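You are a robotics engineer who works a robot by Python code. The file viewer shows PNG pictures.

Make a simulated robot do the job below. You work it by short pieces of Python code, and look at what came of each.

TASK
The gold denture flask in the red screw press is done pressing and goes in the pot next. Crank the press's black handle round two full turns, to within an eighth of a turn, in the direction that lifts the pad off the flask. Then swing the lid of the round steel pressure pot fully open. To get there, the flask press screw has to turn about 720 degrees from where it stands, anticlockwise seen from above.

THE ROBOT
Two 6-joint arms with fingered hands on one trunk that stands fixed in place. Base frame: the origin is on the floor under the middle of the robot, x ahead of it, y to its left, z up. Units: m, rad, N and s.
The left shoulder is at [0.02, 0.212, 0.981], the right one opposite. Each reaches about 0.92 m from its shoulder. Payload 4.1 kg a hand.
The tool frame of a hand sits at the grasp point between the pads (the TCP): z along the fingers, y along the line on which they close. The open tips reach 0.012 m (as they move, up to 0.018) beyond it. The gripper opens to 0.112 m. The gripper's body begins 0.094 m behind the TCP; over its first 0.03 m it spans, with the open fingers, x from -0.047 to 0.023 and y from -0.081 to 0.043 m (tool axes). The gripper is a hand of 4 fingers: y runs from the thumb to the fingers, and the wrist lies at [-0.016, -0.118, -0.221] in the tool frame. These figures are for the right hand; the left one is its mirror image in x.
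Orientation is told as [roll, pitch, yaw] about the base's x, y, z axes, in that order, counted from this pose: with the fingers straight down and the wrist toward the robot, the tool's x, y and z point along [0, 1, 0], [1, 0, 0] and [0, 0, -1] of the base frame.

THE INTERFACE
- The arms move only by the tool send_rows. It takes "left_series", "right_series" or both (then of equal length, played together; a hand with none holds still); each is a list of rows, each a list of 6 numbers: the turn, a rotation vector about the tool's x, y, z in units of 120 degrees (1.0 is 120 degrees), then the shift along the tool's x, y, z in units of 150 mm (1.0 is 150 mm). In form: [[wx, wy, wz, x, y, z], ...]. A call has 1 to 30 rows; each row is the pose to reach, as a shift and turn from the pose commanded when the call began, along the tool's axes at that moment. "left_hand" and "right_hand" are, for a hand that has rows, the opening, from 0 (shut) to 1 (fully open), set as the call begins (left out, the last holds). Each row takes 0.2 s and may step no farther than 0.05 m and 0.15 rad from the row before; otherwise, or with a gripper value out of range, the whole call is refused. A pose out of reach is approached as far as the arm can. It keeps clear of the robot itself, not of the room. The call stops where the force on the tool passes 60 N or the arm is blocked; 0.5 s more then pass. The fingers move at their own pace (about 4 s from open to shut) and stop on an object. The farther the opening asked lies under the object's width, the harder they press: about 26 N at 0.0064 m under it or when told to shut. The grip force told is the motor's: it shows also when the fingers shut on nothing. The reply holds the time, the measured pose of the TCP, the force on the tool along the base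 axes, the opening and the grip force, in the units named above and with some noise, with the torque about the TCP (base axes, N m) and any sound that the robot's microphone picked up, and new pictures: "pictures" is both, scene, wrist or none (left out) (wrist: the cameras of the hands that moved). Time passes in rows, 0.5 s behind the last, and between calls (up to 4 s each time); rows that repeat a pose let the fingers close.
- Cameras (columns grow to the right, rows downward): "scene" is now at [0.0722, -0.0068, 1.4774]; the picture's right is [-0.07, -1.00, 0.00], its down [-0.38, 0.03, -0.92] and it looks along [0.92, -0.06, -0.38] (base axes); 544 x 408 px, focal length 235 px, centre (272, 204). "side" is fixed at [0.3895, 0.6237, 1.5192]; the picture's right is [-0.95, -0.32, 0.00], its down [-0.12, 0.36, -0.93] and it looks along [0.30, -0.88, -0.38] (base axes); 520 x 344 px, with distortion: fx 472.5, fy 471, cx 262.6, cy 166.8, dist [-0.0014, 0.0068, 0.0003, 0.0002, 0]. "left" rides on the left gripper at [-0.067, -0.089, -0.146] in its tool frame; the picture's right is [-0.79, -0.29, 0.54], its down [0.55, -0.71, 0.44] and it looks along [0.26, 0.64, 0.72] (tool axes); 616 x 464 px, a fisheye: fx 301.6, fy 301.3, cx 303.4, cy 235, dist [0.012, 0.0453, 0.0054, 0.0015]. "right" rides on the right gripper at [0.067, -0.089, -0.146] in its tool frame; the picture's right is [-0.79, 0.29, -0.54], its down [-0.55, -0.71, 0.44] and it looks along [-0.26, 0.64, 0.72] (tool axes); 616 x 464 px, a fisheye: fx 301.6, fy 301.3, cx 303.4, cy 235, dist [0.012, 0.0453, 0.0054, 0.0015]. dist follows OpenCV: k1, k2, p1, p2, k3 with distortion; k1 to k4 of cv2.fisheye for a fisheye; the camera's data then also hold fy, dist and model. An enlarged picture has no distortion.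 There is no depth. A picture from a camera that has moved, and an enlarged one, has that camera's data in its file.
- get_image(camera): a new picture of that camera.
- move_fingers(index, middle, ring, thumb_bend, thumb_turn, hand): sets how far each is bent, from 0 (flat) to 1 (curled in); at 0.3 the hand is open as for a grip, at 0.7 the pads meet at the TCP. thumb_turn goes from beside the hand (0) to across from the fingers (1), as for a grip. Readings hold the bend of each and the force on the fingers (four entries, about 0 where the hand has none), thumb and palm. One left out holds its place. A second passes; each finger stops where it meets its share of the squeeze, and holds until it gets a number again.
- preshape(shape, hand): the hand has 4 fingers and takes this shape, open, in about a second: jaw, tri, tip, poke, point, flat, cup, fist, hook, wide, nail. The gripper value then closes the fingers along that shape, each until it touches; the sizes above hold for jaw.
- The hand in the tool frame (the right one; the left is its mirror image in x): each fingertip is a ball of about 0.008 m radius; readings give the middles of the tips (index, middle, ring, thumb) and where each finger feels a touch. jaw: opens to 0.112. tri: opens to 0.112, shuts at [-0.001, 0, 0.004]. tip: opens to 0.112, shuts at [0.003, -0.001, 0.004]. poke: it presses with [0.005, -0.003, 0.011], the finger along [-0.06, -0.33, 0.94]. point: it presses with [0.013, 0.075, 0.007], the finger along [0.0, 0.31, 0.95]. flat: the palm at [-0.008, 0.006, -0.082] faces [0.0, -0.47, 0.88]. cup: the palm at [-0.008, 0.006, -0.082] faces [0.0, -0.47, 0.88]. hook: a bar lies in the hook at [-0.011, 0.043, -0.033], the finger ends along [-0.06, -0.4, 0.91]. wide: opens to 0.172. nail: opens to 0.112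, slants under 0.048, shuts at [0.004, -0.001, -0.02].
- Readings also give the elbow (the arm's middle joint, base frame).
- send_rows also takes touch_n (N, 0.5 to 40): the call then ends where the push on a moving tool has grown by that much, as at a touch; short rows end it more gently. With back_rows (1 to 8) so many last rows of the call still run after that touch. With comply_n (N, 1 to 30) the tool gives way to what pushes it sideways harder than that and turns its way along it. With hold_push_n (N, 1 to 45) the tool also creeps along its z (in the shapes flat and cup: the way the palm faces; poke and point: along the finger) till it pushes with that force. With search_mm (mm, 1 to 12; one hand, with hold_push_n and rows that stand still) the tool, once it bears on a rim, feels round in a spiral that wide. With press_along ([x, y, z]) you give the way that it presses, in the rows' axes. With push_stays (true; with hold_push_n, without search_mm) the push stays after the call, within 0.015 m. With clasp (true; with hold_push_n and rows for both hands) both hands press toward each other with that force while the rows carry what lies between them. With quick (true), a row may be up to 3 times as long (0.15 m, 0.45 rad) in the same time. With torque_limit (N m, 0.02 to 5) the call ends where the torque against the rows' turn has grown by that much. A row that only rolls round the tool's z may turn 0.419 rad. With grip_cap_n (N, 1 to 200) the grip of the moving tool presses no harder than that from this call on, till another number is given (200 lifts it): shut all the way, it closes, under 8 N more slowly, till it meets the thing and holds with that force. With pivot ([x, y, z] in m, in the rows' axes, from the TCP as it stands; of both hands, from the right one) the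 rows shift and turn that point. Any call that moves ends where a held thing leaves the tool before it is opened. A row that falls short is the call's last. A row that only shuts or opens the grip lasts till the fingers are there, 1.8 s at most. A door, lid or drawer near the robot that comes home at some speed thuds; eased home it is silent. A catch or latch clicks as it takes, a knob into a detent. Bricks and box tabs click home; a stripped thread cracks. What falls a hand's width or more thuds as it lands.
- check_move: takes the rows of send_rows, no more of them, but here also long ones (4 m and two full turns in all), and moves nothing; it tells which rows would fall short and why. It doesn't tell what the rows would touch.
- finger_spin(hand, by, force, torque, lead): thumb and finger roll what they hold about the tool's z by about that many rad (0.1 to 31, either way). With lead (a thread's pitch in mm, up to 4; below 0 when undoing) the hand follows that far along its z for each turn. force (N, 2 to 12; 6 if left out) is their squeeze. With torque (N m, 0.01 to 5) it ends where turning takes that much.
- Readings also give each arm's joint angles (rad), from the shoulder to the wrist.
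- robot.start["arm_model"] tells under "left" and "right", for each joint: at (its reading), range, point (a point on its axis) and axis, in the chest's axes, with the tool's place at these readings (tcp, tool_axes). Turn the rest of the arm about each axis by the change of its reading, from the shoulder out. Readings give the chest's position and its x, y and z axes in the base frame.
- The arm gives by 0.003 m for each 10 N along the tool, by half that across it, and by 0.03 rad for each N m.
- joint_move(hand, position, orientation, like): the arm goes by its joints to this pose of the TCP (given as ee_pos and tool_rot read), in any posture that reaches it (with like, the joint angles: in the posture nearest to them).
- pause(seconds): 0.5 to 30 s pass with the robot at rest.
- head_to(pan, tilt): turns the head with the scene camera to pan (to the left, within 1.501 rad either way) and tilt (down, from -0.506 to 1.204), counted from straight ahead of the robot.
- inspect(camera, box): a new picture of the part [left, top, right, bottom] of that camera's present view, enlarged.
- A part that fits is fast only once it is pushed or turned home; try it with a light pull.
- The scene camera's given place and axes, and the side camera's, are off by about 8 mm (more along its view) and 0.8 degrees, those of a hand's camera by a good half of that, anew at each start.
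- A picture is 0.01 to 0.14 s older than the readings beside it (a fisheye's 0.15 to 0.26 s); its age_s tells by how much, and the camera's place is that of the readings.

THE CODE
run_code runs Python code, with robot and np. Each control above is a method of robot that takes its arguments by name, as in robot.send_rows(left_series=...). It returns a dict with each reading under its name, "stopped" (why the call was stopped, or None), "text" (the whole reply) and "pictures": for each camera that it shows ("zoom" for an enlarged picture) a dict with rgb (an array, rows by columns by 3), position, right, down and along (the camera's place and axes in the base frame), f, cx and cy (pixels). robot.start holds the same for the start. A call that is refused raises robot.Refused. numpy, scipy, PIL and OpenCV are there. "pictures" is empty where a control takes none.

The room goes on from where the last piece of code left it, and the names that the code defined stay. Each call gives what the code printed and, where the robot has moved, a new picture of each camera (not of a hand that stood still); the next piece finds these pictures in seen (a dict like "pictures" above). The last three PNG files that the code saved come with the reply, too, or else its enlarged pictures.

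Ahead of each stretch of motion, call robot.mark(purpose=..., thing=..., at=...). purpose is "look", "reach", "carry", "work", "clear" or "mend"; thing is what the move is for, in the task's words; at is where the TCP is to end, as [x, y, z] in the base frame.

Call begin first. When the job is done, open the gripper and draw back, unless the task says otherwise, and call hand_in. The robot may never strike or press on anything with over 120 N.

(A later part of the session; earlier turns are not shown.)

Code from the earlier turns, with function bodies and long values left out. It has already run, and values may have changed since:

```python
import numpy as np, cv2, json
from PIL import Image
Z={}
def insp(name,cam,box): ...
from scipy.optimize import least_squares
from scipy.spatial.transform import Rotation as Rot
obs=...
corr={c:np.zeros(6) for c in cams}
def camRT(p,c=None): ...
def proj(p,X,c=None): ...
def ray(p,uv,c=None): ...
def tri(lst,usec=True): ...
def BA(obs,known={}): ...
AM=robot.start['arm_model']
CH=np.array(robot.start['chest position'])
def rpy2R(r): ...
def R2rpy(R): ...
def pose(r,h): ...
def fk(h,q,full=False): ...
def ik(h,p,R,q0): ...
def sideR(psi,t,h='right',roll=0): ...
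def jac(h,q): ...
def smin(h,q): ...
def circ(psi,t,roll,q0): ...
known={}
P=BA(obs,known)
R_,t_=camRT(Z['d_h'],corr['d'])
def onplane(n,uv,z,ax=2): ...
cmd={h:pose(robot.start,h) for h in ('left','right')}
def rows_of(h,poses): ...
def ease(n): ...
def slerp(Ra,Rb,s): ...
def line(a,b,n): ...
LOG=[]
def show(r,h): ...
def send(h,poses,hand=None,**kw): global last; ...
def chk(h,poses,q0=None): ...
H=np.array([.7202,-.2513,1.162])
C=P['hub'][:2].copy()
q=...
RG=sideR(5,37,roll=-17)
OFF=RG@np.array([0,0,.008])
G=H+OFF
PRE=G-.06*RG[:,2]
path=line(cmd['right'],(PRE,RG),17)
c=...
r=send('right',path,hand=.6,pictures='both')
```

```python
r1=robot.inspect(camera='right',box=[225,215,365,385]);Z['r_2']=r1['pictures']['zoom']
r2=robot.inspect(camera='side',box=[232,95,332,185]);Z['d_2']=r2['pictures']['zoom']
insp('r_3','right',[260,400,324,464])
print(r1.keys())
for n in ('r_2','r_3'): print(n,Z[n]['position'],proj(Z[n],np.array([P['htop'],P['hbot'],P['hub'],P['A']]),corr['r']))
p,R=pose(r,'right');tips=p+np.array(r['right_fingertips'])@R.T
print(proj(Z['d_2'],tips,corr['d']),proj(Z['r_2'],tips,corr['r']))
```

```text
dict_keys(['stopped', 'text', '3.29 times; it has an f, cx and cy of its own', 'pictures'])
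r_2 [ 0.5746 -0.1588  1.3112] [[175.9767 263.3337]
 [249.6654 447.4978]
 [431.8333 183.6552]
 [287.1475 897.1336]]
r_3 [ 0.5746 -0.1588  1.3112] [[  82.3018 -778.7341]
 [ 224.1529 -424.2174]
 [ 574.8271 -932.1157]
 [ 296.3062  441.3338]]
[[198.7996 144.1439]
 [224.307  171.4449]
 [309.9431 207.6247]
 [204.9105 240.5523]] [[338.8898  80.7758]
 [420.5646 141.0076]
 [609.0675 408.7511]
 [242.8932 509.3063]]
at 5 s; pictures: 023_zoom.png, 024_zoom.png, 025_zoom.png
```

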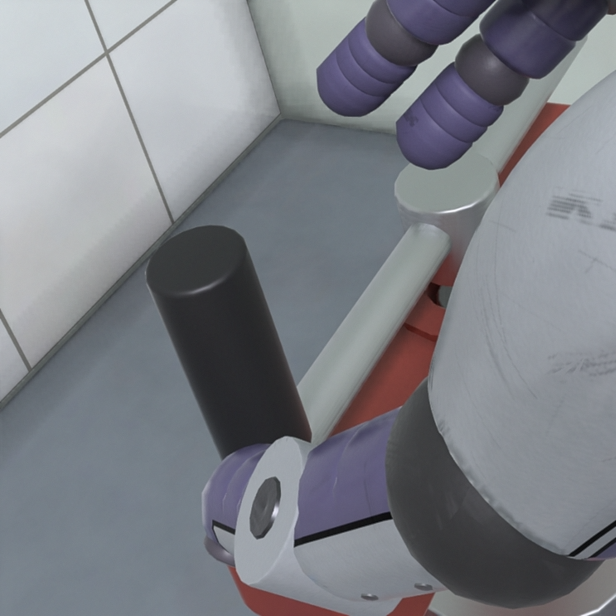

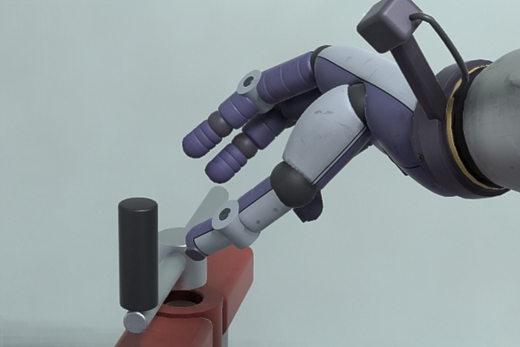

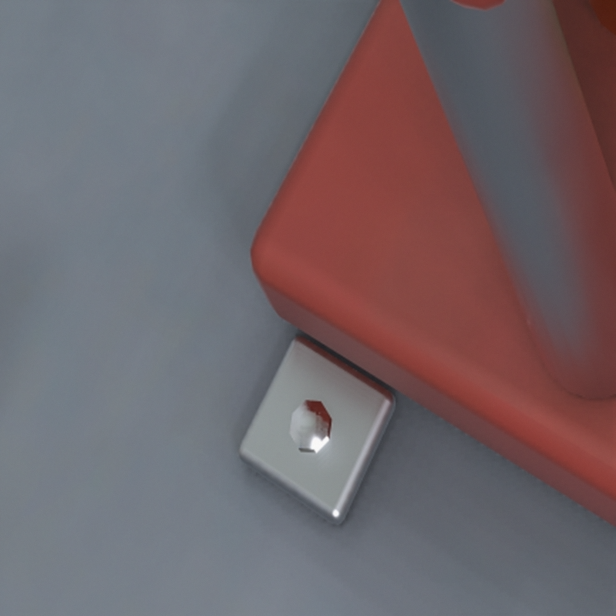

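```python
for n,t in zip('imrt',tips): known['r2'+n]=t
obs['r_2']={'htop':(196.5,261),'hub':(446,184),'r2i':(350,83),'r2m':(429,137)}
obs['r_3']={'A':(310,426)}
obs['d_2']={'htop':(138,204),'r2i':(196,145),'r2m':(219,171),'r2t':(200,241)}
P=BA(obs,known)
print('radius',np.linalg.norm((P['htop']+P['hbot'])[:2]/2-P['hub'][:2]))
```

```text
s [-0.1   0.9  -0.34] [ 2.9 -6.6  9.6]
d [0.29 0.01 0.13] [-0.7  3.   3.1]
l [ 0.05 -0.43  0.06] [1.8 0.6 5.8]
r [-0.37  0.06  0.35] [-1.1 -0.6  0.8]
A [ 0.7618 -0.2235  0.8859] [ 0.7648 -0.2257  0.8848] [1.2 0.9 1.4]
B [ 0.6622 -0.2295  0.8883] [ 0.6661 -0.2353  0.8864] [1.2 1.1 1.6]
barend [ 0.7123 -0.2367  1.1195] [ 0.7161 -0.2426  1.1179] [0.8 0.7 0.8]
gauge [0.6226 0.1007 0.9387] [0.6267 0.0956 0.9389] [2.2 1.3 2.4]
hbot [ 0.7148 -0.244   1.1261] [ 0.7172 -0.2519  1.1266] [0.8 0.7 0.8]
htop [ 0.7136 -0.246   1.1854] [ 0.7166 -0.2518  1.1846] [0.8 0.7 0.7]
hub [ 0.7182 -0.3389  1.1323] [ 0.7247 -0.3495  1.1301] [0.8 0.9 0.9]
knob [0.7159 0.0341 1.0472] [0.7196 0.029  1.0461] [1.3 1.  1.1]
latch [ 0.6313 -0.023   1.0661] [ 0.6346 -0.0276  1.0651] [1.  0.9 1. ]
rms 0.7353306625519719 2.4778750684514343
radius 0.09789529582777648
at 5 s; pictures: none, as the robot has not moved
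```

```python
H=np.array([.7168,-.2518,1.163]);C=P['hub'][:2].copy()
G=H+OFF
robot.mark(purpose='reach',thing="the press's black handle",at=list(G))
r=send('right',line(cmd['right'],(G,RG),6),hand=.4)
r=send('right',[(G,RG)],hand=0)
insp('d_3','side',[222,115,312,195])
```

```text
t 6.3 stopped None 
 pos [ 0.7222 -0.2501  1.1578] err mm [-1.   1.1 -0.4] rot err [ 0.    -0.003 -0.002]
  contact_force [0.2, -0.2, 0.4]
  torque [0.0, -0.03, -0.02]
  gripper_width 0.0433
  grip_force 0.0
  bend [0.54, 0.54, 0.93, 0.55, 1.0]
  finger forces [0.1, 0.0, 0.0, 0.0, 0.0, 0.1]
  fingertips [[0.0089, 0.0292, 0.0046], [-0.0119, 0.03, 0.0045], [-0.0277, -0.0204, -0.0452], [0.0003, -0.031, 0.0031]]
  joint angles [-0.25, 0.522, 0.0, 1.614, -1.838, 0.927, 2.829]
  | right joints allow a turn about the tool's z of: [0.873, -0.698]
t 8.2 stopped None 
 pos [ 0.7231 -0.2487  1.156 ] err mm [-0.1  2.5 -2.2] rot err [ 0.001 -0.001 -0.   ]
  contact_force [2.3, 0.5, -1.1]
  torque [-0.03, -0.03, 0.0]
  gripper_width 0.0087
  grip_force 25.7
  bend [0.71, 0.72, 0.97, 0.66, 1.0]
  finger forces [0.1, 4.4, 0.0, 0.0, 1.5, 0.0]
  fingertips [[0.0076, 0.0074, 0.0023], [-0.0105, 0.004, -0.0006], [-0.0274, -0.0226, -0.053], [0.0018, -0.0015, -0.0015]]
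  joint angles [-0.25, 0.524, 0.0, 1.613, -1.838, 0.925, 2.829]
  | right_touch: [-, [-0.0116, 0.0043, -0.007], -, [-0.0023, -0.0073, -0.0235]]
  | right joints allow a turn about the tool's z of: [0.873, -0.698]
at 8 s; pictures: scene, right, side, 028_zoom.png
```

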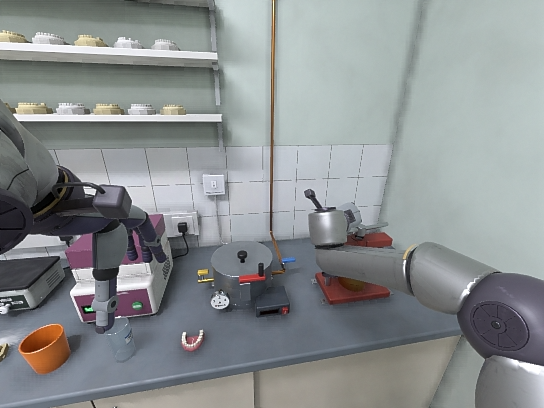

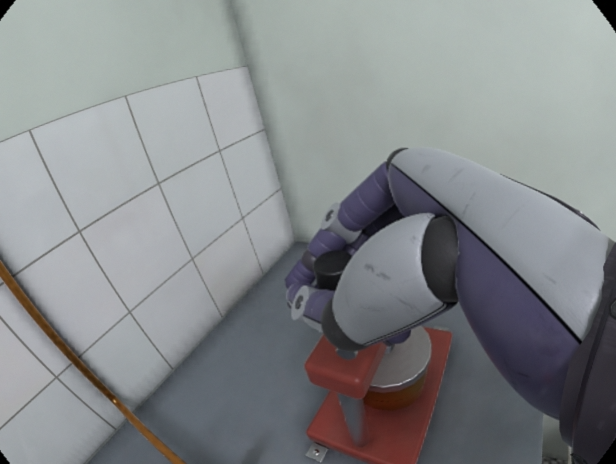

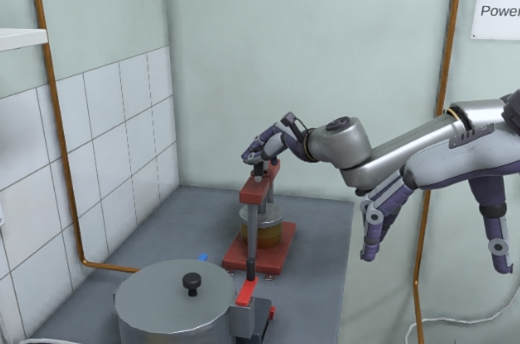

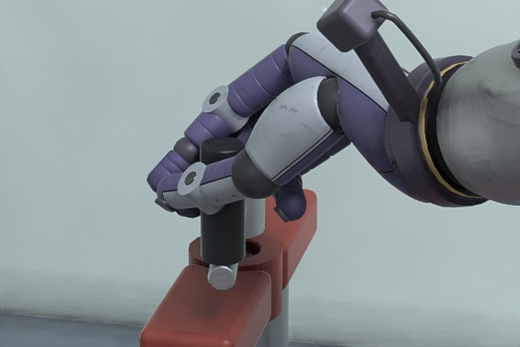

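```python
be=onplane('d_3',(222,278),P['barend'][2]);print(be)
def ang_from(n,uv,rad,z,a0):
    s=least_squares(lambda x:proj(Z[n],np.r_[C+rad*np.array([np.cos(x[0]),np.sin(x[0])]),z+x[1]],corr[n[0]])-uv,[a0,0]);return np.degrees(s.x[0]),s.x[1]
A0=np.arctan2(*(H[:2]-C)[::-1]);print('start angle',np.degrees(A0),np.degrees(np.arctan2(*(P['barend'][:2]-C)[::-1])))
RB=np.linalg.norm(P['barend'][:2]-C)
print(ang_from('d_3',(222,278),RB,P['barend'][2],A0))
insp('r_4','right',[275,205,405,335]);insp('d_4','side',[232,125,292,185]);insp('l_4','left',[425,0,570,130])
```

```text
[ 0.6976 -0.2466  1.1179]
start angle 94.60089561816682 94.55420132577031
(np.float64(104.78333722343818), np.float64(0.000343072775007693))
at 8 s; pictures: 030_zoom.png, 031_zoom.png, 032_zoom.png
```

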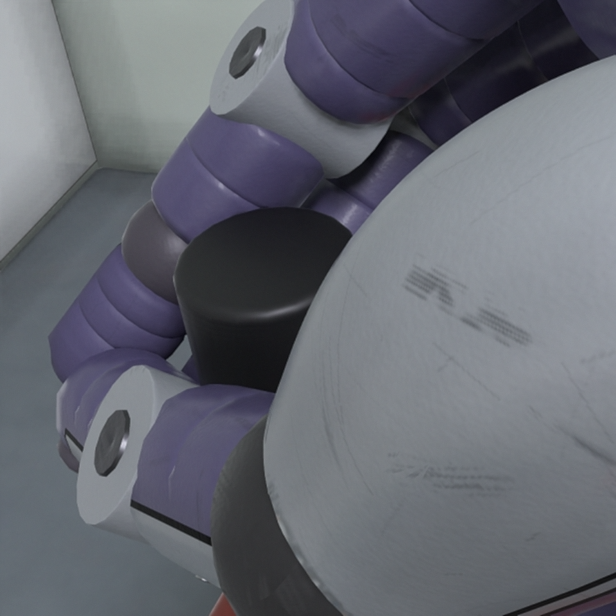

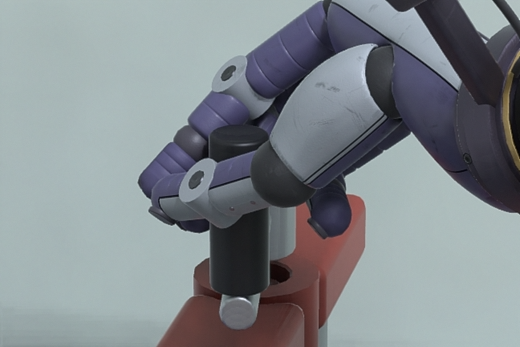

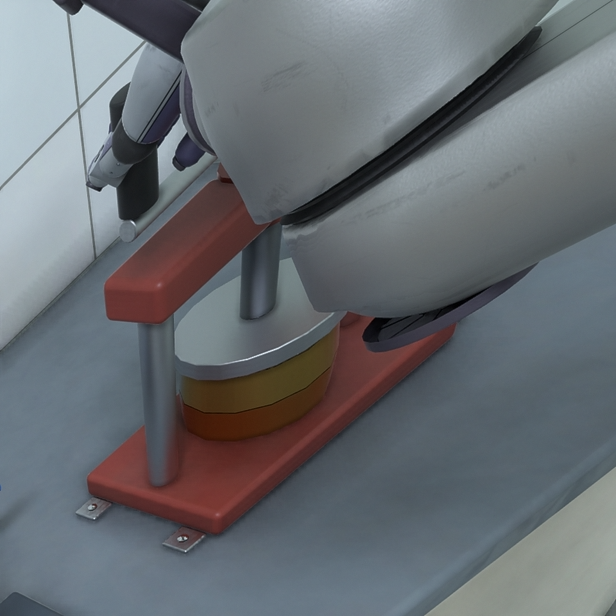

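```python
Z['d_5']=seen['side']
q=np.array(last['right_joint angles']);pts=fk('right',q,True)[2];print(np.array(pts))
print('forearm low',onplane('d_5',(349,187),pts[5][1],1),onplane('d_5',(365,197),pts[5][1]-.02,1))
RAD=.098;a1=np.radians(104.8)
circ_p=lambda a:np.r_[C+RAD*np.array([np.cos(a),np.sin(a)]),0]
D0=cmd['right'][0]-circ_p(a1);Dm=pose(last,'right')[0]-circ_p(a1);print(D0,Dm)
D1=np.array([Dm[0]+.002,Dm[1],D0[2]])
for a in np.radians(np.arange(105,466,30)):
    q,e=ik('right',circ_p(a)+D1,RG,q);pts=fk('right',q,True)[2]
    m=AM['right'];print(round(np.degrees(a)),q.round(2),round(e,4),round(smin('right',q),3),pts[3].round(3),pts[4].round(3),pts[5].round(3))
chk('right',[(circ_p(a)+D1+[0,0,.008],RG) for a in np.radians(np.arange(120,466,15))])
```

```text
[[ 0.0201 -0.157   0.8293]
 [ 0.0201 -0.2123  0.9807]
 [ 0.0742 -0.2325  1.0763]
 [ 0.231  -0.266   1.2848]
 [ 0.3234 -0.2378  1.2764]
 [ 0.5067 -0.1601  1.25  ]
 [ 0.5622 -0.1955  1.2262]]
forearm low [ 0.4943 -0.1601  1.1658] [ 0.4666 -0.1801  1.1411]
[0.0235 0.0035 1.1582] [0.0235 0.006  1.156 ]
105 [-0.25  0.53  0.    1.6  -1.83  0.93  2.82] 0.0 0.071 [ 0.233 -0.264  1.284] [ 0.325 -0.236  1.276] [ 0.509 -0.159  1.251]
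135 [-0.22  0.39  0.    1.8  -1.9   0.92  2.9 ] 0.0 0.074 [ 0.192 -0.29   1.304] [ 0.284 -0.263  1.289] [ 0.465 -0.184  1.251]
165 [-0.13  0.29  0.    1.89 -1.97  0.85  2.93] 0.0 0.07 [ 0.162 -0.314  1.312] [ 0.255 -0.295  1.294] [ 0.44  -0.228  1.251]
195 [-0.    0.27  0.    1.87 -2.04  0.73  2.93] 0.0 0.062 [ 0.153 -0.332  1.309] [ 0.249 -0.325  1.293] [ 0.44  -0.279  1.251]
225 [ 0.09  0.32  0.    1.73 -2.04  0.62  2.87] 0.0 0.054 [ 0.172 -0.342  1.297] [ 0.268 -0.347  1.285] [ 0.465 -0.323  1.251]
255 [ 0.12  0.45  0.    1.51 -1.94  0.56  2.73] 0.0 0.047 [ 0.213 -0.343  1.273] [ 0.309 -0.354  1.269] [ 0.509 -0.348  1.251]
285 [ 0.08  0.61  0.    1.24 -1.74  0.56  2.51] 0.0 0.04 [ 0.263 -0.329  1.24 ] [ 0.359 -0.34   1.247] [ 0.56  -0.348  1.251]
315 [ 0.01  0.8   0.    0.92 -1.52  0.62  2.26] 0.0 0.031 [ 0.312 -0.296  1.199] [ 0.406 -0.305  1.22 ] [ 0.604 -0.323  1.251]
345 [-0.07  0.99  0.    0.57 -1.33  0.73  2.03] 0.0 0.01 [ 0.35  -0.25   1.154] [ 0.439 -0.256  1.191] [ 0.629 -0.279  1.251]
375 [-0.14  0.96  0.    0.68 -1.44  0.78  2.18] 0.0 0.02 [ 0.343 -0.232  1.168] [ 0.435 -0.23   1.2  ] [ 0.629 -0.228  1.251]
405 [-0.2   0.83  0.    1.02 -1.62  0.83  2.46] 0.0 0.044 [ 0.313 -0.235  1.212] [ 0.407 -0.221  1.229] [ 0.604 -0.184  1.251]
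435 [-0.24  0.68  0.    1.33 -1.75  0.89  2.67] 0.0 0.061 [ 0.275 -0.245  1.252] [ 0.369 -0.222  1.255] [ 0.56  -0.159  1.251]
465 [-0.25  0.53  0.    1.6  -1.83  0.93  2.82] 0.0 0.071 [ 0.233 -0.264  1.284] [ 0.325 -0.236  1.276] [ 0.509 -0.159  1.251]
right hand would fall short: row 16, 17 (row 16: the arm is stretched; short by 0.005 m and 0.0 rad; another posture of the arm reaches the last pose)
right fingertips at the last pose, as now bent (base frame): [[0.732, -0.252, 1.171], [0.719, -0.255, 1.159], [0.661, -0.239, 1.172], [0.724, -0.245, 1.168]]
at 8 s; pictures: scene, side
```

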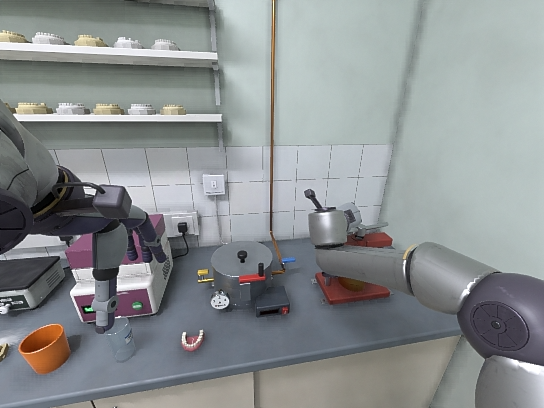

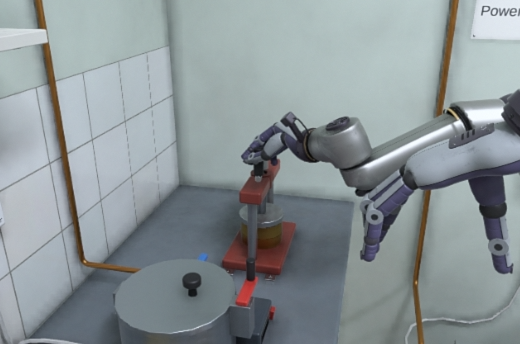

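```python
HZ=1.166
HT=RG.T@(np.array([0,0,HZ])-D1)   # handle point in the tool frame
print(HT)
PITCH=.004
def crank(adeg):
    a=np.radians(adeg);w=((1+np.cos(a+np.radians(3)))/2)**2
    R=sideR(5+8*w,37-3*w,roll=-17)
    return circ_p(a)+[0,0,HZ+PITCH*(adeg-104.8)/360]-R@HT,R
q=np.array(last['right_joint angles'])
for a in np.arange(465,826,20):
    q,e=ik('right',*crank(a),q);pts=fk('right',q,True)[2]
    print(a,q.round(2),round(e,4),round(smin('right',q),3),pts[5].round(3))
chk('right',[(crank(a)[0]+[.003,0,.006],crank(a)[1]) for a in np.arange(480,826,12)])
insp('d_6','side',[280,105,420,215])
```

```text
[-0.01    0.0009 -0.0254]
465 [-0.25  0.52  0.    1.6  -1.84  0.91  2.82] 0.0 0.07 [ 0.507 -0.162  1.254]
485 [-0.24  0.43  0.    1.73 -1.87  0.92  2.87] 0.0 0.073 [ 0.478 -0.174  1.255]
505 [-0.2   0.35  0.    1.83 -1.91  0.9   2.9 ] 0.0 0.073 [ 0.454 -0.198  1.256]
525 [-0.13  0.29  0.    1.88 -1.96  0.84  2.91] 0.0 0.07 [ 0.44  -0.228  1.256]
545 [-0.05  0.26  0.    1.88 -2.    0.77  2.91] 0.0 0.065 [ 0.437 -0.262  1.256]
565 [ 0.03  0.27  0.    1.82 -2.03  0.69  2.89] 0.0 0.059 [ 0.445 -0.295  1.256]
585 [ 0.08  0.32  0.    1.72 -2.02  0.62  2.85] 0.0 0.053 [ 0.465 -0.324  1.256]
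605 [ 0.12  0.39  0.    1.59 -1.98  0.56  2.78] 0.0 0.048 [ 0.491 -0.345  1.256]
625 [ 0.13  0.49  0.    1.43 -1.9   0.51  2.67] 0.0 0.042 [ 0.522 -0.358  1.255]
645 [ 0.11  0.59  0.    1.25 -1.79  0.48  2.54] 0.0 0.036 [ 0.553 -0.36   1.253]
665 [ 0.08  0.69  0.    1.08 -1.65  0.46  2.39] 0.0 0.03 [ 0.58  -0.352  1.251]
685 [ 0.03  0.79  0.    0.93 -1.53  0.48  2.26] 0.0 0.025 [ 0.601 -0.334  1.249]
705 [-0.02  0.85  0.    0.84 -1.47  0.51  2.2 ] 0.0 0.023 [ 0.614 -0.307  1.248]
725 [-0.06  0.86  0.    0.86 -1.53  0.55  2.27] 0.0 0.026 [ 0.617 -0.273  1.249]
745 [-0.11  0.82  0.    0.97 -1.63  0.61  2.4 ] 0.0 0.034 [ 0.609 -0.237  1.25 ]
765 [-0.16  0.76  0.    1.12 -1.71  0.7   2.53] 0.0 0.044 [ 0.592 -0.204  1.252]
785 [-0.2   0.69  0.    1.28 -1.77  0.79  2.64] 0.0 0.055 [ 0.568 -0.178  1.254]
805 [-0.24  0.61  0.    1.44 -1.8   0.86  2.73] 0.0 0.063 [ 0.538 -0.163  1.256]
825 [-0.25  0.52  0.    1.59 -1.83  0.91  2.8 ] 0.0 0.07 [ 0.507 -0.162  1.258]
every row is in reach
right fingertips at the last pose, as now bent (base frame): [[0.75, -0.248, 1.178], [0.737, -0.252, 1.165], [0.679, -0.237, 1.178], [0.742, -0.242, 1.174]]
at 8 s; pictures: scene, side, 036_zoom.png
```

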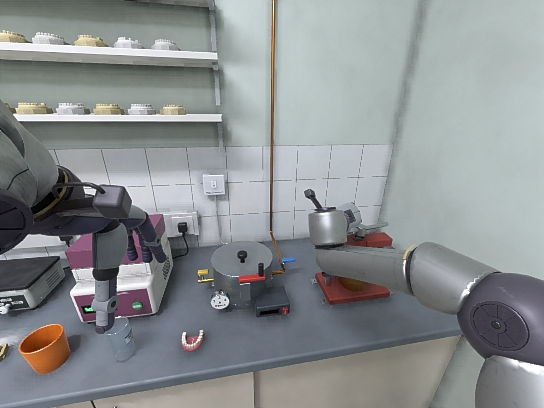

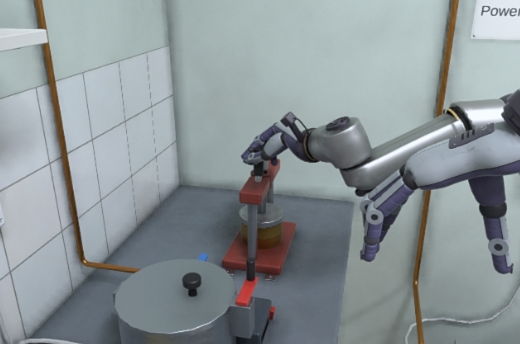

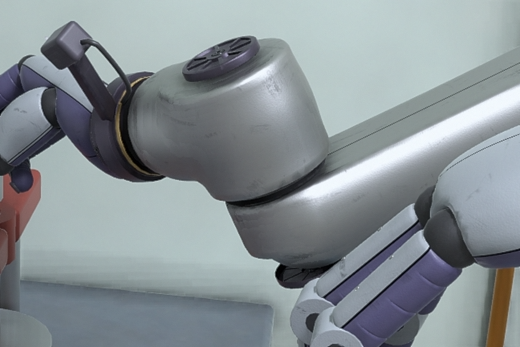

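```python
def links(h,q):
    m=AM[h];R=np.eye(3);t=np.zeros(3);out=[]
    for i in range(7):
        a=np.array(m['axis'][i]);p=np.array(m['point'][i]);out.append((R@p+t+CH,R@a))
        if np.linalg.norm(a)<.5: continue
        Ri=Rot.from_rotvec(a/np.linalg.norm(a)*(q[i]-m['at'][i])).as_matrix()
        t=t+R@(p-Ri@p);R=R@Ri
    return out
q=np.array(last['right_joint angles']);L=links('right',q);print(L[4],L[5])
def ring(c,a,r,n=40):
    u=np.cross(a,[.3,.5,.1]);u/=np.linalg.norm(u);v=np.cross(a,u);t=np.linspace(0,2*np.pi,n)
    return c+r*(np.outer(np.cos(t),u)+np.outer(np.sin(t),v))
def draw(n,curves,fn,s=2):
    im=cv2.resize(np.ascontiguousarray(Z[n]['rgb']),None,fx=s,fy=s,interpolation=cv2.INTER_CUBIC)
    cols=[(255,0,0),(0,255,0),(0,128,255),(255,255,0),(255,0,255),(0,255,255)]
    for i,c in enumerate(curves):
        uv=np.atleast_2d(proj(Z[n],c,corr[n[0]]))*s
        cv2.polylines(im,[uv.round().astype(np.int32)],False,cols[i%6],1,cv2.LINE_AA)
    Image.fromarray(im).save(fn)
w,a=L[5];a=a*np.sign(-a[2])
cs=[ring(w+a*d,a,.03) for d in (.08,.09,.1)]+[np.array([w-a*.04,w+a*.1])]
draw('d_6',cs,'a.png');draw('l_4',cs,'b.png',1)
```

```text
(array([ 0.3234, -0.2378,  1.2764]), array([ 0.8176,  0.3801, -0.4324])) (array([ 0.5067, -0.1601,  1.25  ]), array([-0.4361, -0.0815, -0.8962]))
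at 8 s; pictures: a.png, b.png
```

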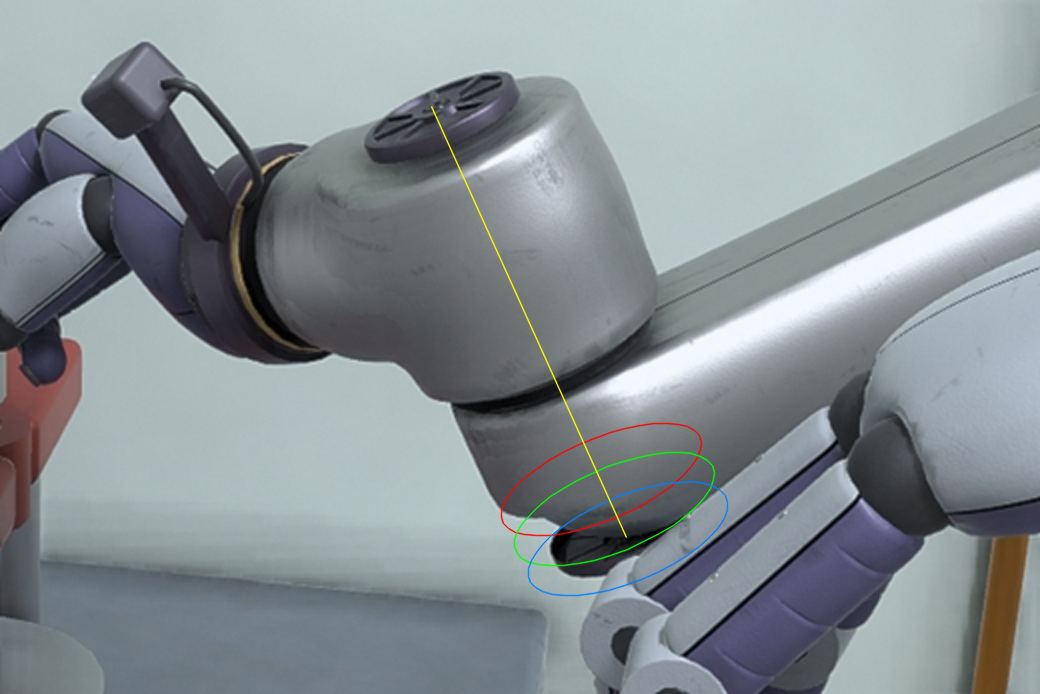

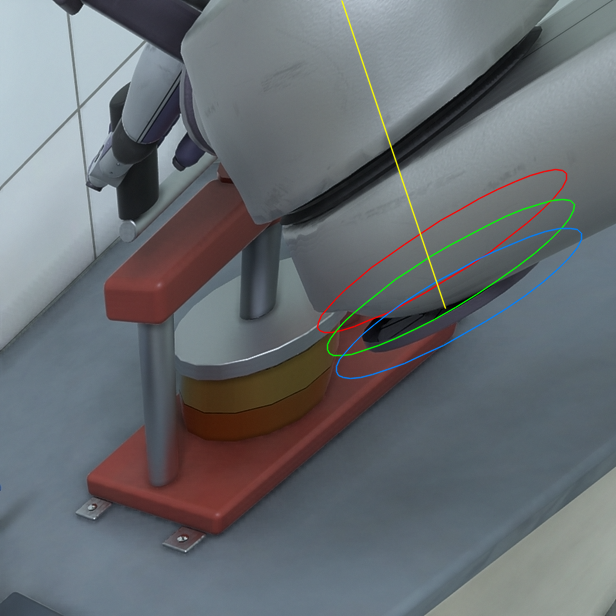

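```python
def crank(adeg,dpsi=10,dt=1.5):
    a=np.radians(adeg);w=((1+np.cos(a+np.radians(3)))/2)**2
    R=sideR(5+dpsi*w,37-dt*w,roll=-17)
    return circ_p(a)+[0,0,HZ+PITCH*(adeg-104.8)/360]-R@HT,R
for dpsi,dt in ((8,3),(10,1.5),(12,0),(12,1)):
    q=np.array(last['right_joint angles']);out=[]
    for a in np.arange(270,430,15):
        q,e=ik('right',*crank(a,dpsi,dt),q);w,ax=links('right',q)[5]
        pts=np.r_[ring(w+ax*.102,ax,.024),ring(w+ax*.09,ax,.033)]
        d=9
        for lag in (0,5,10):
            aa=np.radians(a-lag);bar=np.c_[C+np.outer(np.linspace(-.108,.1,40),[np.cos(aa),np.sin(aa)]),np.full(40,1.118+PITCH*(a-95)/360)]
            d=min(d,np.linalg.norm(pts[:,None]-bar[None],axis=2).min()-.007)
        out.append((round(d*1000),round(smin('right',q)*1000)))
    print(dpsi,dt,out)
    chk('right',[(crank(a,dpsi,dt)[0]+[.002,0,.003],crank(a,dpsi,dt)[1]) for a in np.arange(480,826,12)])
```

```text
8 3 [(188, 41), (157, 36), (110, 32), (60, 28), (24, 25), (24, 24), (52, 26), (97, 30), (144, 37), (183, 45), (206, 53)]
every row is in reach
right fingertips at the last pose, as now bent (base frame): [[0.749, -0.248, 1.175], [0.736, -0.252, 1.162], [0.678, -0.237, 1.175], [0.741, -0.242, 1.171]]
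10 1.5 [(188, 40), (157, 35), (110, 30), (62, 26), (29, 22), (31, 21), (59, 22), (101, 27), (145, 35), (183, 43), (206, 51)]
every row is in reach
right fingertips at the last pose, as now bent (base frame): [[0.749, -0.248, 1.174], [0.736, -0.252, 1.162], [0.678, -0.238, 1.175], [0.741, -0.242, 1.171]]
12 0 [(188, 39), (157, 33), (110, 28), (63, 24), (37, 20), (40, 17), (68, 19), (106, 25), (146, 32), (183, 41), (206, 50)]
every row is in reach
right fingertips at the last pose, as now bent (base frame): [[0.749, -0.248, 1.174], [0.736, -0.252, 1.162], [0.678, -0.238, 1.175], [0.741, -0.242, 1.171]]
12 1 [(188, 39), (158, 34), (112, 28), (64, 24), (33, 20), (34, 19), (59, 20), (99, 26), (142, 33), (181, 42), (205, 50)]
every row is in reach
right fingertips at the last pose, as now bent (base frame): [[0.749, -0.248, 1.174], [0.736, -0.252, 1.162], [0.678, -0.238, 1.175], [0.741, -0.242, 1.171]]
at 8 s; pictures: scene, side
```

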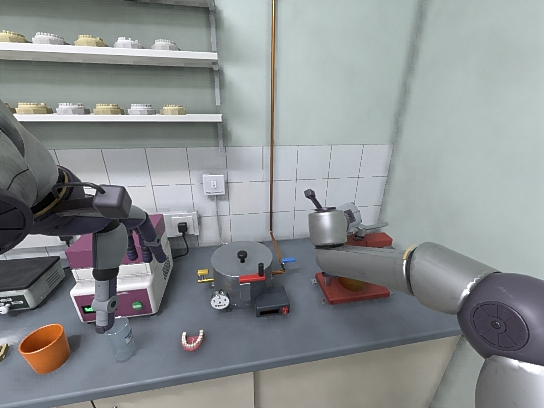

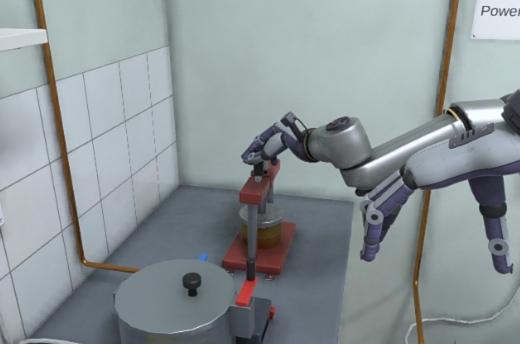

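```python
def ramp(a,b,n,k=3):
    v=np.minimum(1,np.minimum(np.arange(1,n+1),np.arange(n,0,-1))/k);return a+(b-a)*np.cumsum(v)/v.sum()
robot.mark(purpose='work',thing="the press's black handle",at=list(crank(275)[0]))
r=send('right',[crank(a) for a in ramp(104.8,275,24)])
insp('d_7','side',[222,115,312,195]);insp('r_5','right',[275,205,405,335]);insp('s_7','scene',[320,190,420,265])
```

```text
t 12.7 stopped stopped in row 19 (right hand): the held thing left the tool; the commanded pose is now the measured one 
 pos [ 0.6986 -0.4221  1.1586] err mm [0. 0. 0.] rot err [0. 0. 0.]
  contact_force [0.1, 1.9, -0.5]
  torque [-0.02, 0.02, -0.07]
  gripper_width 0.0003
  grip_force 25.6
  bend [0.66, 0.75, 1.0, 0.75, 1.0]
  finger forces [0.0, 0.1, 0.0, 0.0, 2.1, 0.0]
  fingertips [[0.0067, 0.0075, 0.0062], [-0.0107, -0.0045, -0.0009], [-0.0285, -0.0239, -0.0626], [0.002, 0.0001, 0.0016]]
  joint angles [0.105, 0.37, 0.0, 1.646, -2.005, 0.583, 2.815]
  | right_touch: [-, -, -, [-0.0023, -0.0121, -0.0385]]
  | right joints allow a turn about the tool's z of: [1.047, -0.175]
  | stopped in row 19 (right hand): the held thing left the tool; the commanded pose is now the measured one
at 13 s; pictures: scene, right, side, 044_zoom.png, 045_zoom.png, 046_zoom.png
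```

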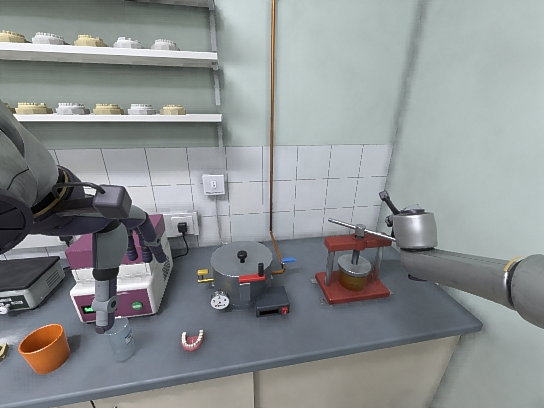

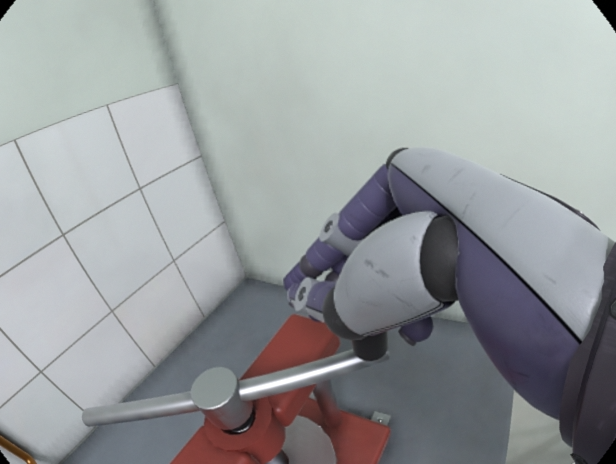

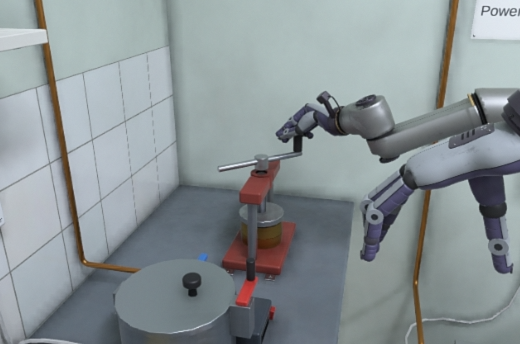

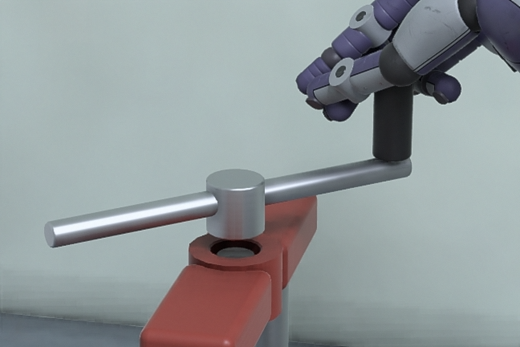

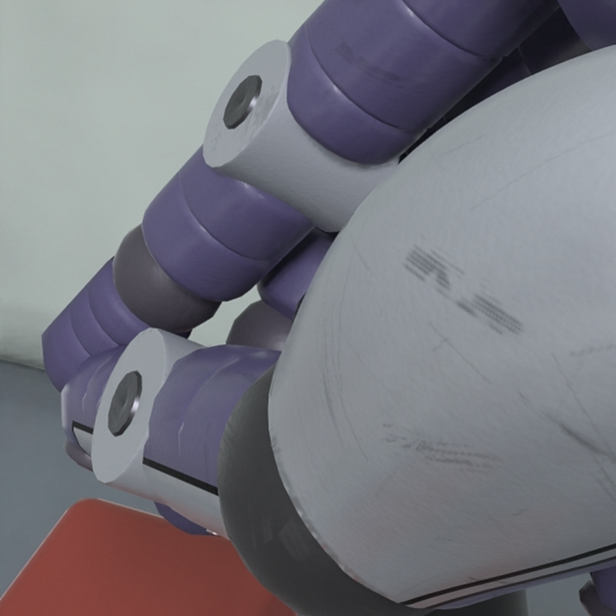

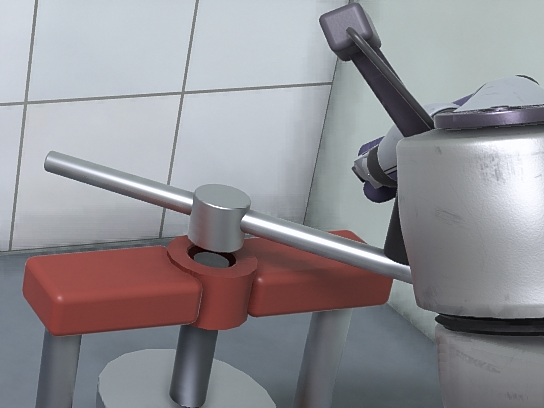

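```python
hub2,e=tri([('d_7',(235,180)),('s_7',(221,197))]);print(hub2,e,hub2-P['hub'])
fe,e=tri([('d_7',(50,235)),('s_7',(49,161))]);print(fe,e,np.linalg.norm(fe[:2]-C),np.degrees(np.arctan2(*(C-fe[:2])[::-1]))%360)
ac=np.arctan2(*(C-fe[:2])[::-1]);p,R=pose(last,'right');hp=circ_p(ac)+[0,0,HZ];print('handle in tool',R.T@(hp-p),hp-p)
aa=np.arange(200,280,.5);print('hand angle',aa[np.argmin([np.linalg.norm(crank(a)[0]-p) for a in aa])],min([np.linalg.norm(crank(a)[0]-p) for a in aa]))
```

```text
[ 0.7262 -0.3498  1.129 ] [np.float64(0.2), np.float64(0.2)] [ 0.0016 -0.0004 -0.001 ]
[ 0.8002 -0.2705  1.1181] [np.float64(0.1), np.float64(0.1)] 0.10928196658558637 226.28374339050296
handle in tool [-0.0164 -0.0112 -0.0374] [-0.0417  0.0018  0.0074]
hand angle 237.0 0.00392692536889712
at 13 s; pictures: none, as the robot has not moved
```

```python
print(tri([('d_h',(272,128)),('s_h',(427.5,241))]))
insp('d_h2','side',[222,138,298,188]);insp('d_p2','side',[200,130,320,290]);insp('s_p2','scene',[305,195,405,310])
Image.fromarray(np.hstack([Z['d_h']['rgb'],Z['d_h2']['rgb']])).save('a.png')
f=lambda n:cv2.resize(Z[n]['rgb'][140:270,200:330],None,fx=4,fy=4,interpolation=cv2.INTER_CUBIC)
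Image.fromarray(np.hstack([f('d_press'),f('d_p2')])).save('b.png')
```

```text
(array([ 0.7251, -0.3499,  1.1298]), [np.float64(0.2), np.float64(0.2)])
at 13 s; pictures: a.png, b.png
```

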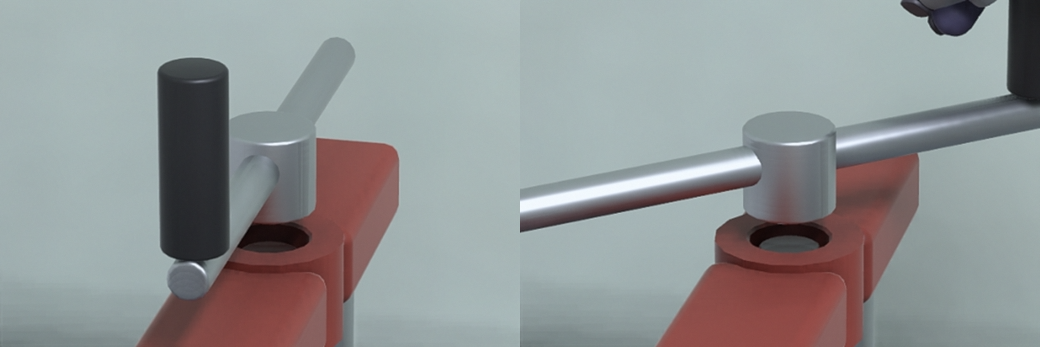

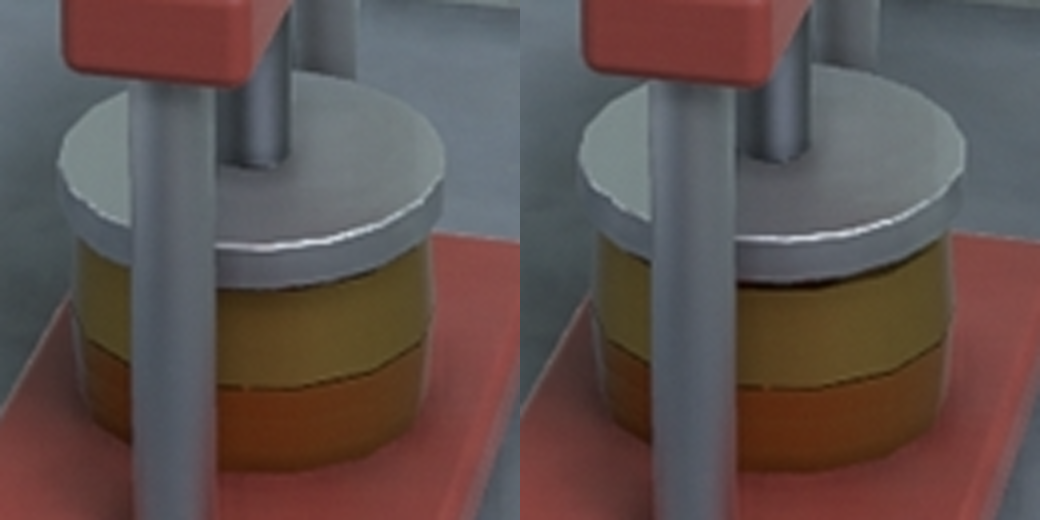

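```python
PITCH=0;HZ=1.164
robot.mark(purpose='work',thing="the press's black handle",at=list(crank(355)[0]))
r=send('right',[crank(a) for a in ramp(238,355,18)],hand=.11)
insp('d_8','side',[192,110,312,200]);insp('s_8','scene',[310,180,410,255])
```

```text
t 16.8 stopped None 
 pos [ 0.8462 -0.3494  1.1582] err mm [-0.3 -1.8  1.3] rot err [ 0.001 -0.002 -0.   ]
  contact_force [-0.7, -3.4, 0.4]
  torque [0.0, 0.03, 0.05]
  gripper_width 0.0107
  grip_force 0.0
  bend [0.66, 0.65, 0.93, 0.67, 1.0]
  finger forces [1.7, 0.6, 4.2, 0.1, 0.0, 0.0]
  fingertips [[0.0075, 0.0142, 0.0037], [-0.0112, 0.0143, 0.0055], [-0.0267, -0.0223, -0.0453], [-0.0003, -0.0135, 0.004]]
  joint angles [-0.026, 0.852, 0.0, 0.855, -1.447, 0.496, 2.168]
  | right_touch: [[0.0047, 0.0259, -0.0302], [-0.0126, 0.0251, -0.0212], [-0.0264, 0.0147, -0.0334], -]
  | right joints allow a turn about the tool's z of: [0.175, -0.175]
at 17 s; pictures: scene, right, side, 052_zoom.png, 053_zoom.png
```

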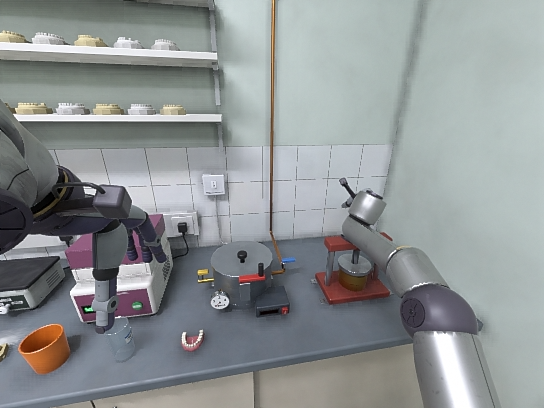

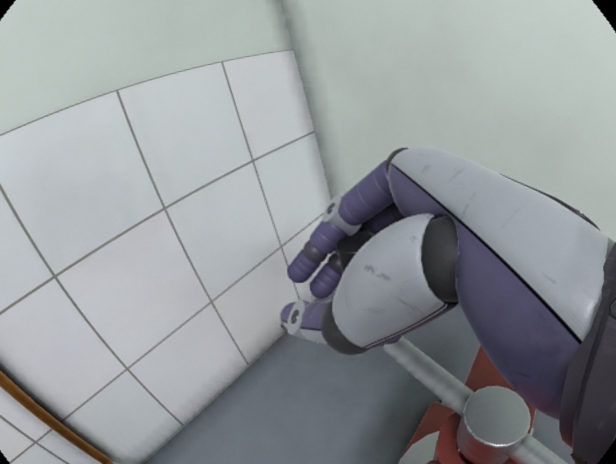

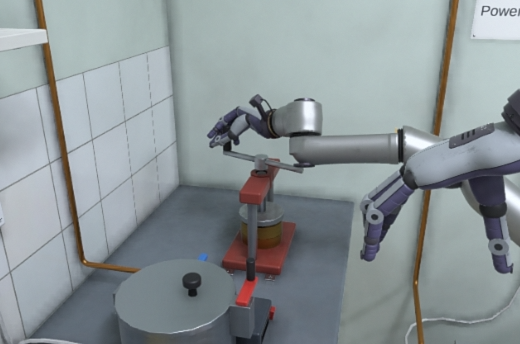

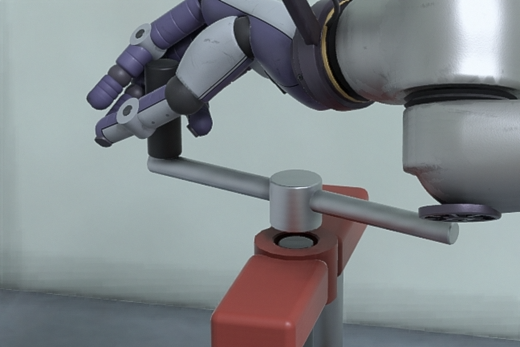

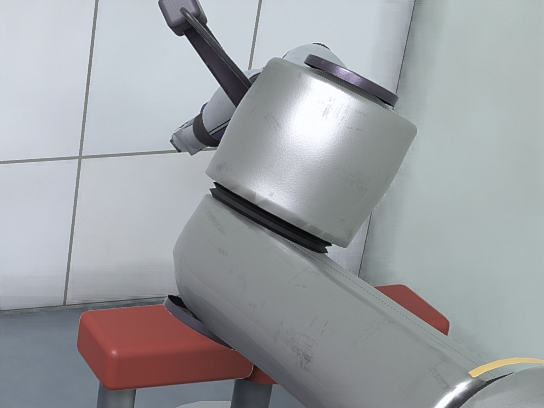

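```python
print('crank',ang_from('d_8',(454,233),-.108,1.118,np.radians(346)))
robot.mark(purpose='work',thing="the press's black handle",at=list(crank(590)[0]))
r=send('right',[crank(a) for a in ramp(355,590,30,2)])
insp('d_9','side',[192,110,322,200])
```

```text
crank (np.float64(345.36523023640206), np.float64(0.0005672366248846282))
t 23.3 stopped None 
 pos [ 0.6852 -0.4194  1.1572] err mm [-1.9 -1.1  1. ] rot err [ 0.003  0.003 -0.003]
  contact_force [-2.1, 3.5, 0.0]
  torque [-0.01, 0.02, -0.07]
  gripper_width 0.0123
  grip_force 0.0
  bend [0.65, 0.66, 0.94, 0.66, 1.0]
  finger forces [0.0, 0.1, 1.5, 0.0, 2.9, 0.0]
  fingertips [[0.0075, 0.0142, 0.0037], [-0.0105, 0.0141, 0.0042], [-0.0268, -0.0216, -0.0458], [-0.0005, -0.0151, 0.0026]]
  joint angles [0.105, 0.339, 0.0, 1.703, -2.033, 0.599, 2.855]
  | right_touch: [-, -, [-0.0229, -0.0151, -0.0383], [-0.0028, -0.021, -0.0339]]
  | right joints allow a turn about the tool's z of: [1.047, -0.175]
at 23 s; pictures: scene, right, side, 056_zoom.png
```

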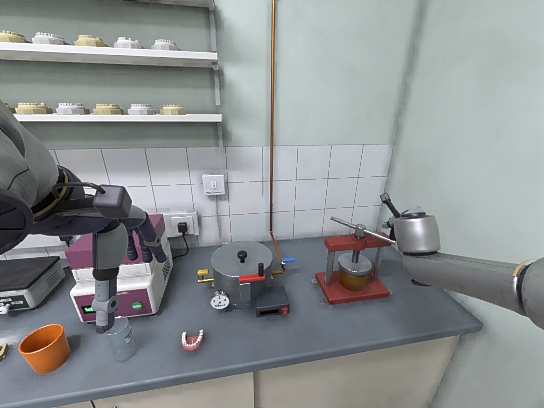

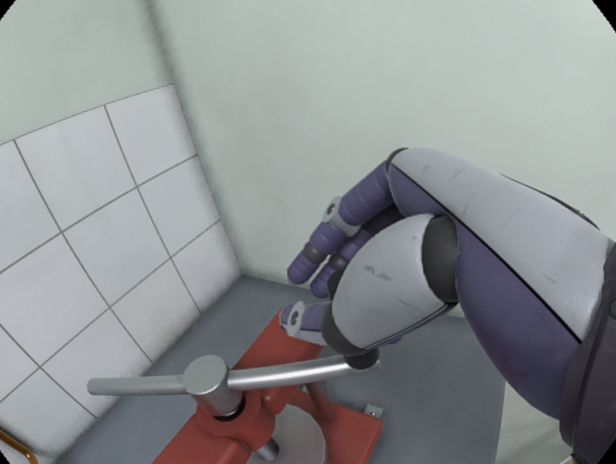

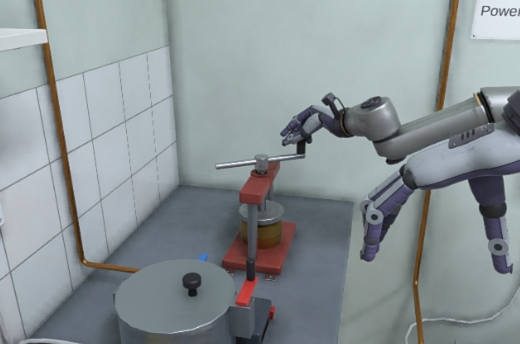

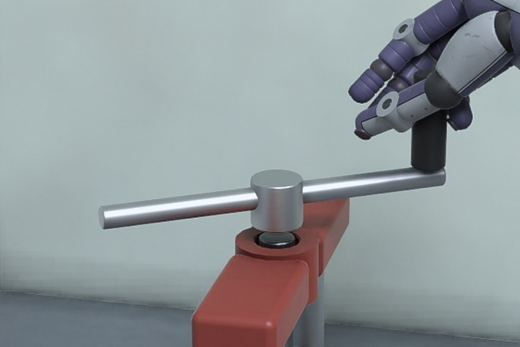

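```python
print('crank',ang_from('d_9',(101,217),-.108,1.118,np.radians(582)))
robot.mark(purpose='work',thing="the press's black handle",at=list(crank(820)[0]))
r=send('right',[crank(a) for a in ramp(590,820,30,2)])
insp('d_h3','side',[222,138,298,188]);insp('d_p3','side',[200,130,320,290])
```

```text
crank (np.float64(568.3145288936928), np.float64(-0.0057649070377941945))
t 29.8 stopped None 
 pos [ 0.733  -0.2482  1.156 ] err mm [ 0.  -1.9 -0.3] rot err [-0.    -0.001  0.005]
  contact_force [2.7, -1.6, 0.4]
  torque [0.01, -0.02, 0.06]
  gripper_width 0.0115
  grip_force 0.0
  bend [0.64, 0.65, 0.94, 0.66, 1.0]
  finger forces [1.4, 1.6, 0.0, 0.0, 0.2, 0.1]
  fingertips [[0.0071, 0.0158, 0.0046], [-0.0109, 0.0149, 0.0046], [-0.0272, -0.0225, -0.0443], [-0.0005, -0.0151, 0.0026]]
  joint angles [-0.236, 0.539, 0.0, 1.585, -1.852, 0.881, 2.817]
  | right_touch: [[0.0098, 0.0149, -0.0141], [-0.012, 0.0094, 0.0024], -, -]
  | right joints allow a turn about the tool's z of: [0.873, -0.698]
at 30 s; pictures: scene, right, side, 059_zoom.png, 060_zoom.png
```

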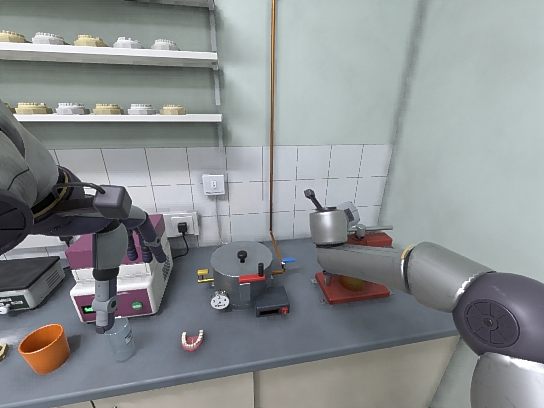

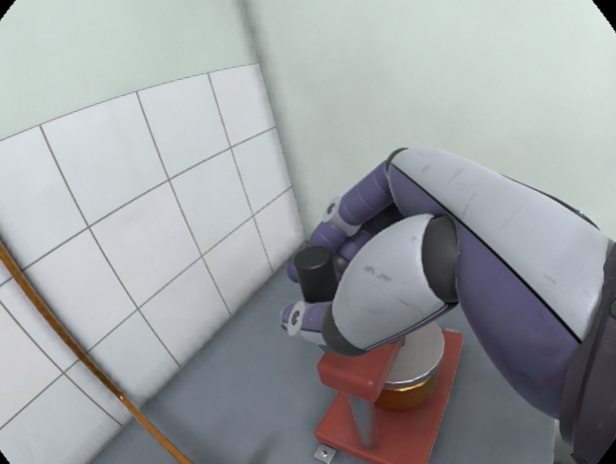

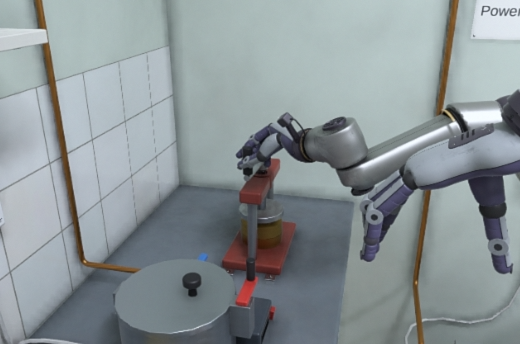

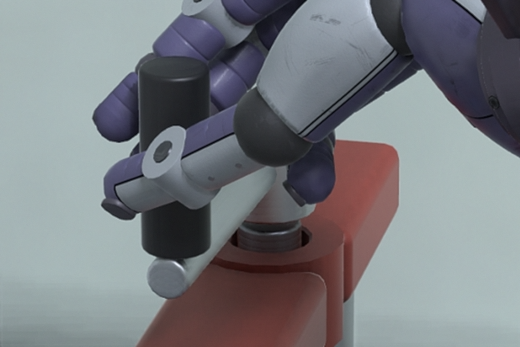

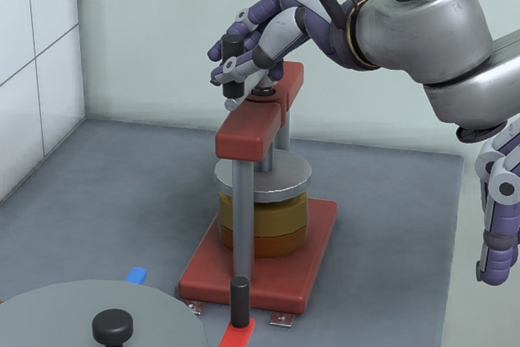

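```python
print('crank',ang_from('d_h3',(167,279),RB,P['barend'][2],np.radians(812)))
insp('d_k','side',[160,255,270,335]);insp('s_k','scene',[205,232,285,292]);insp('l_k','left',[300,88,420,188])
```

```text
crank (np.float64(811.0107710775902), np.float64(0.00010503710950367009))
at 30 s; pictures: 062_zoom.png, 063_zoom.png, 064_zoom.png
```

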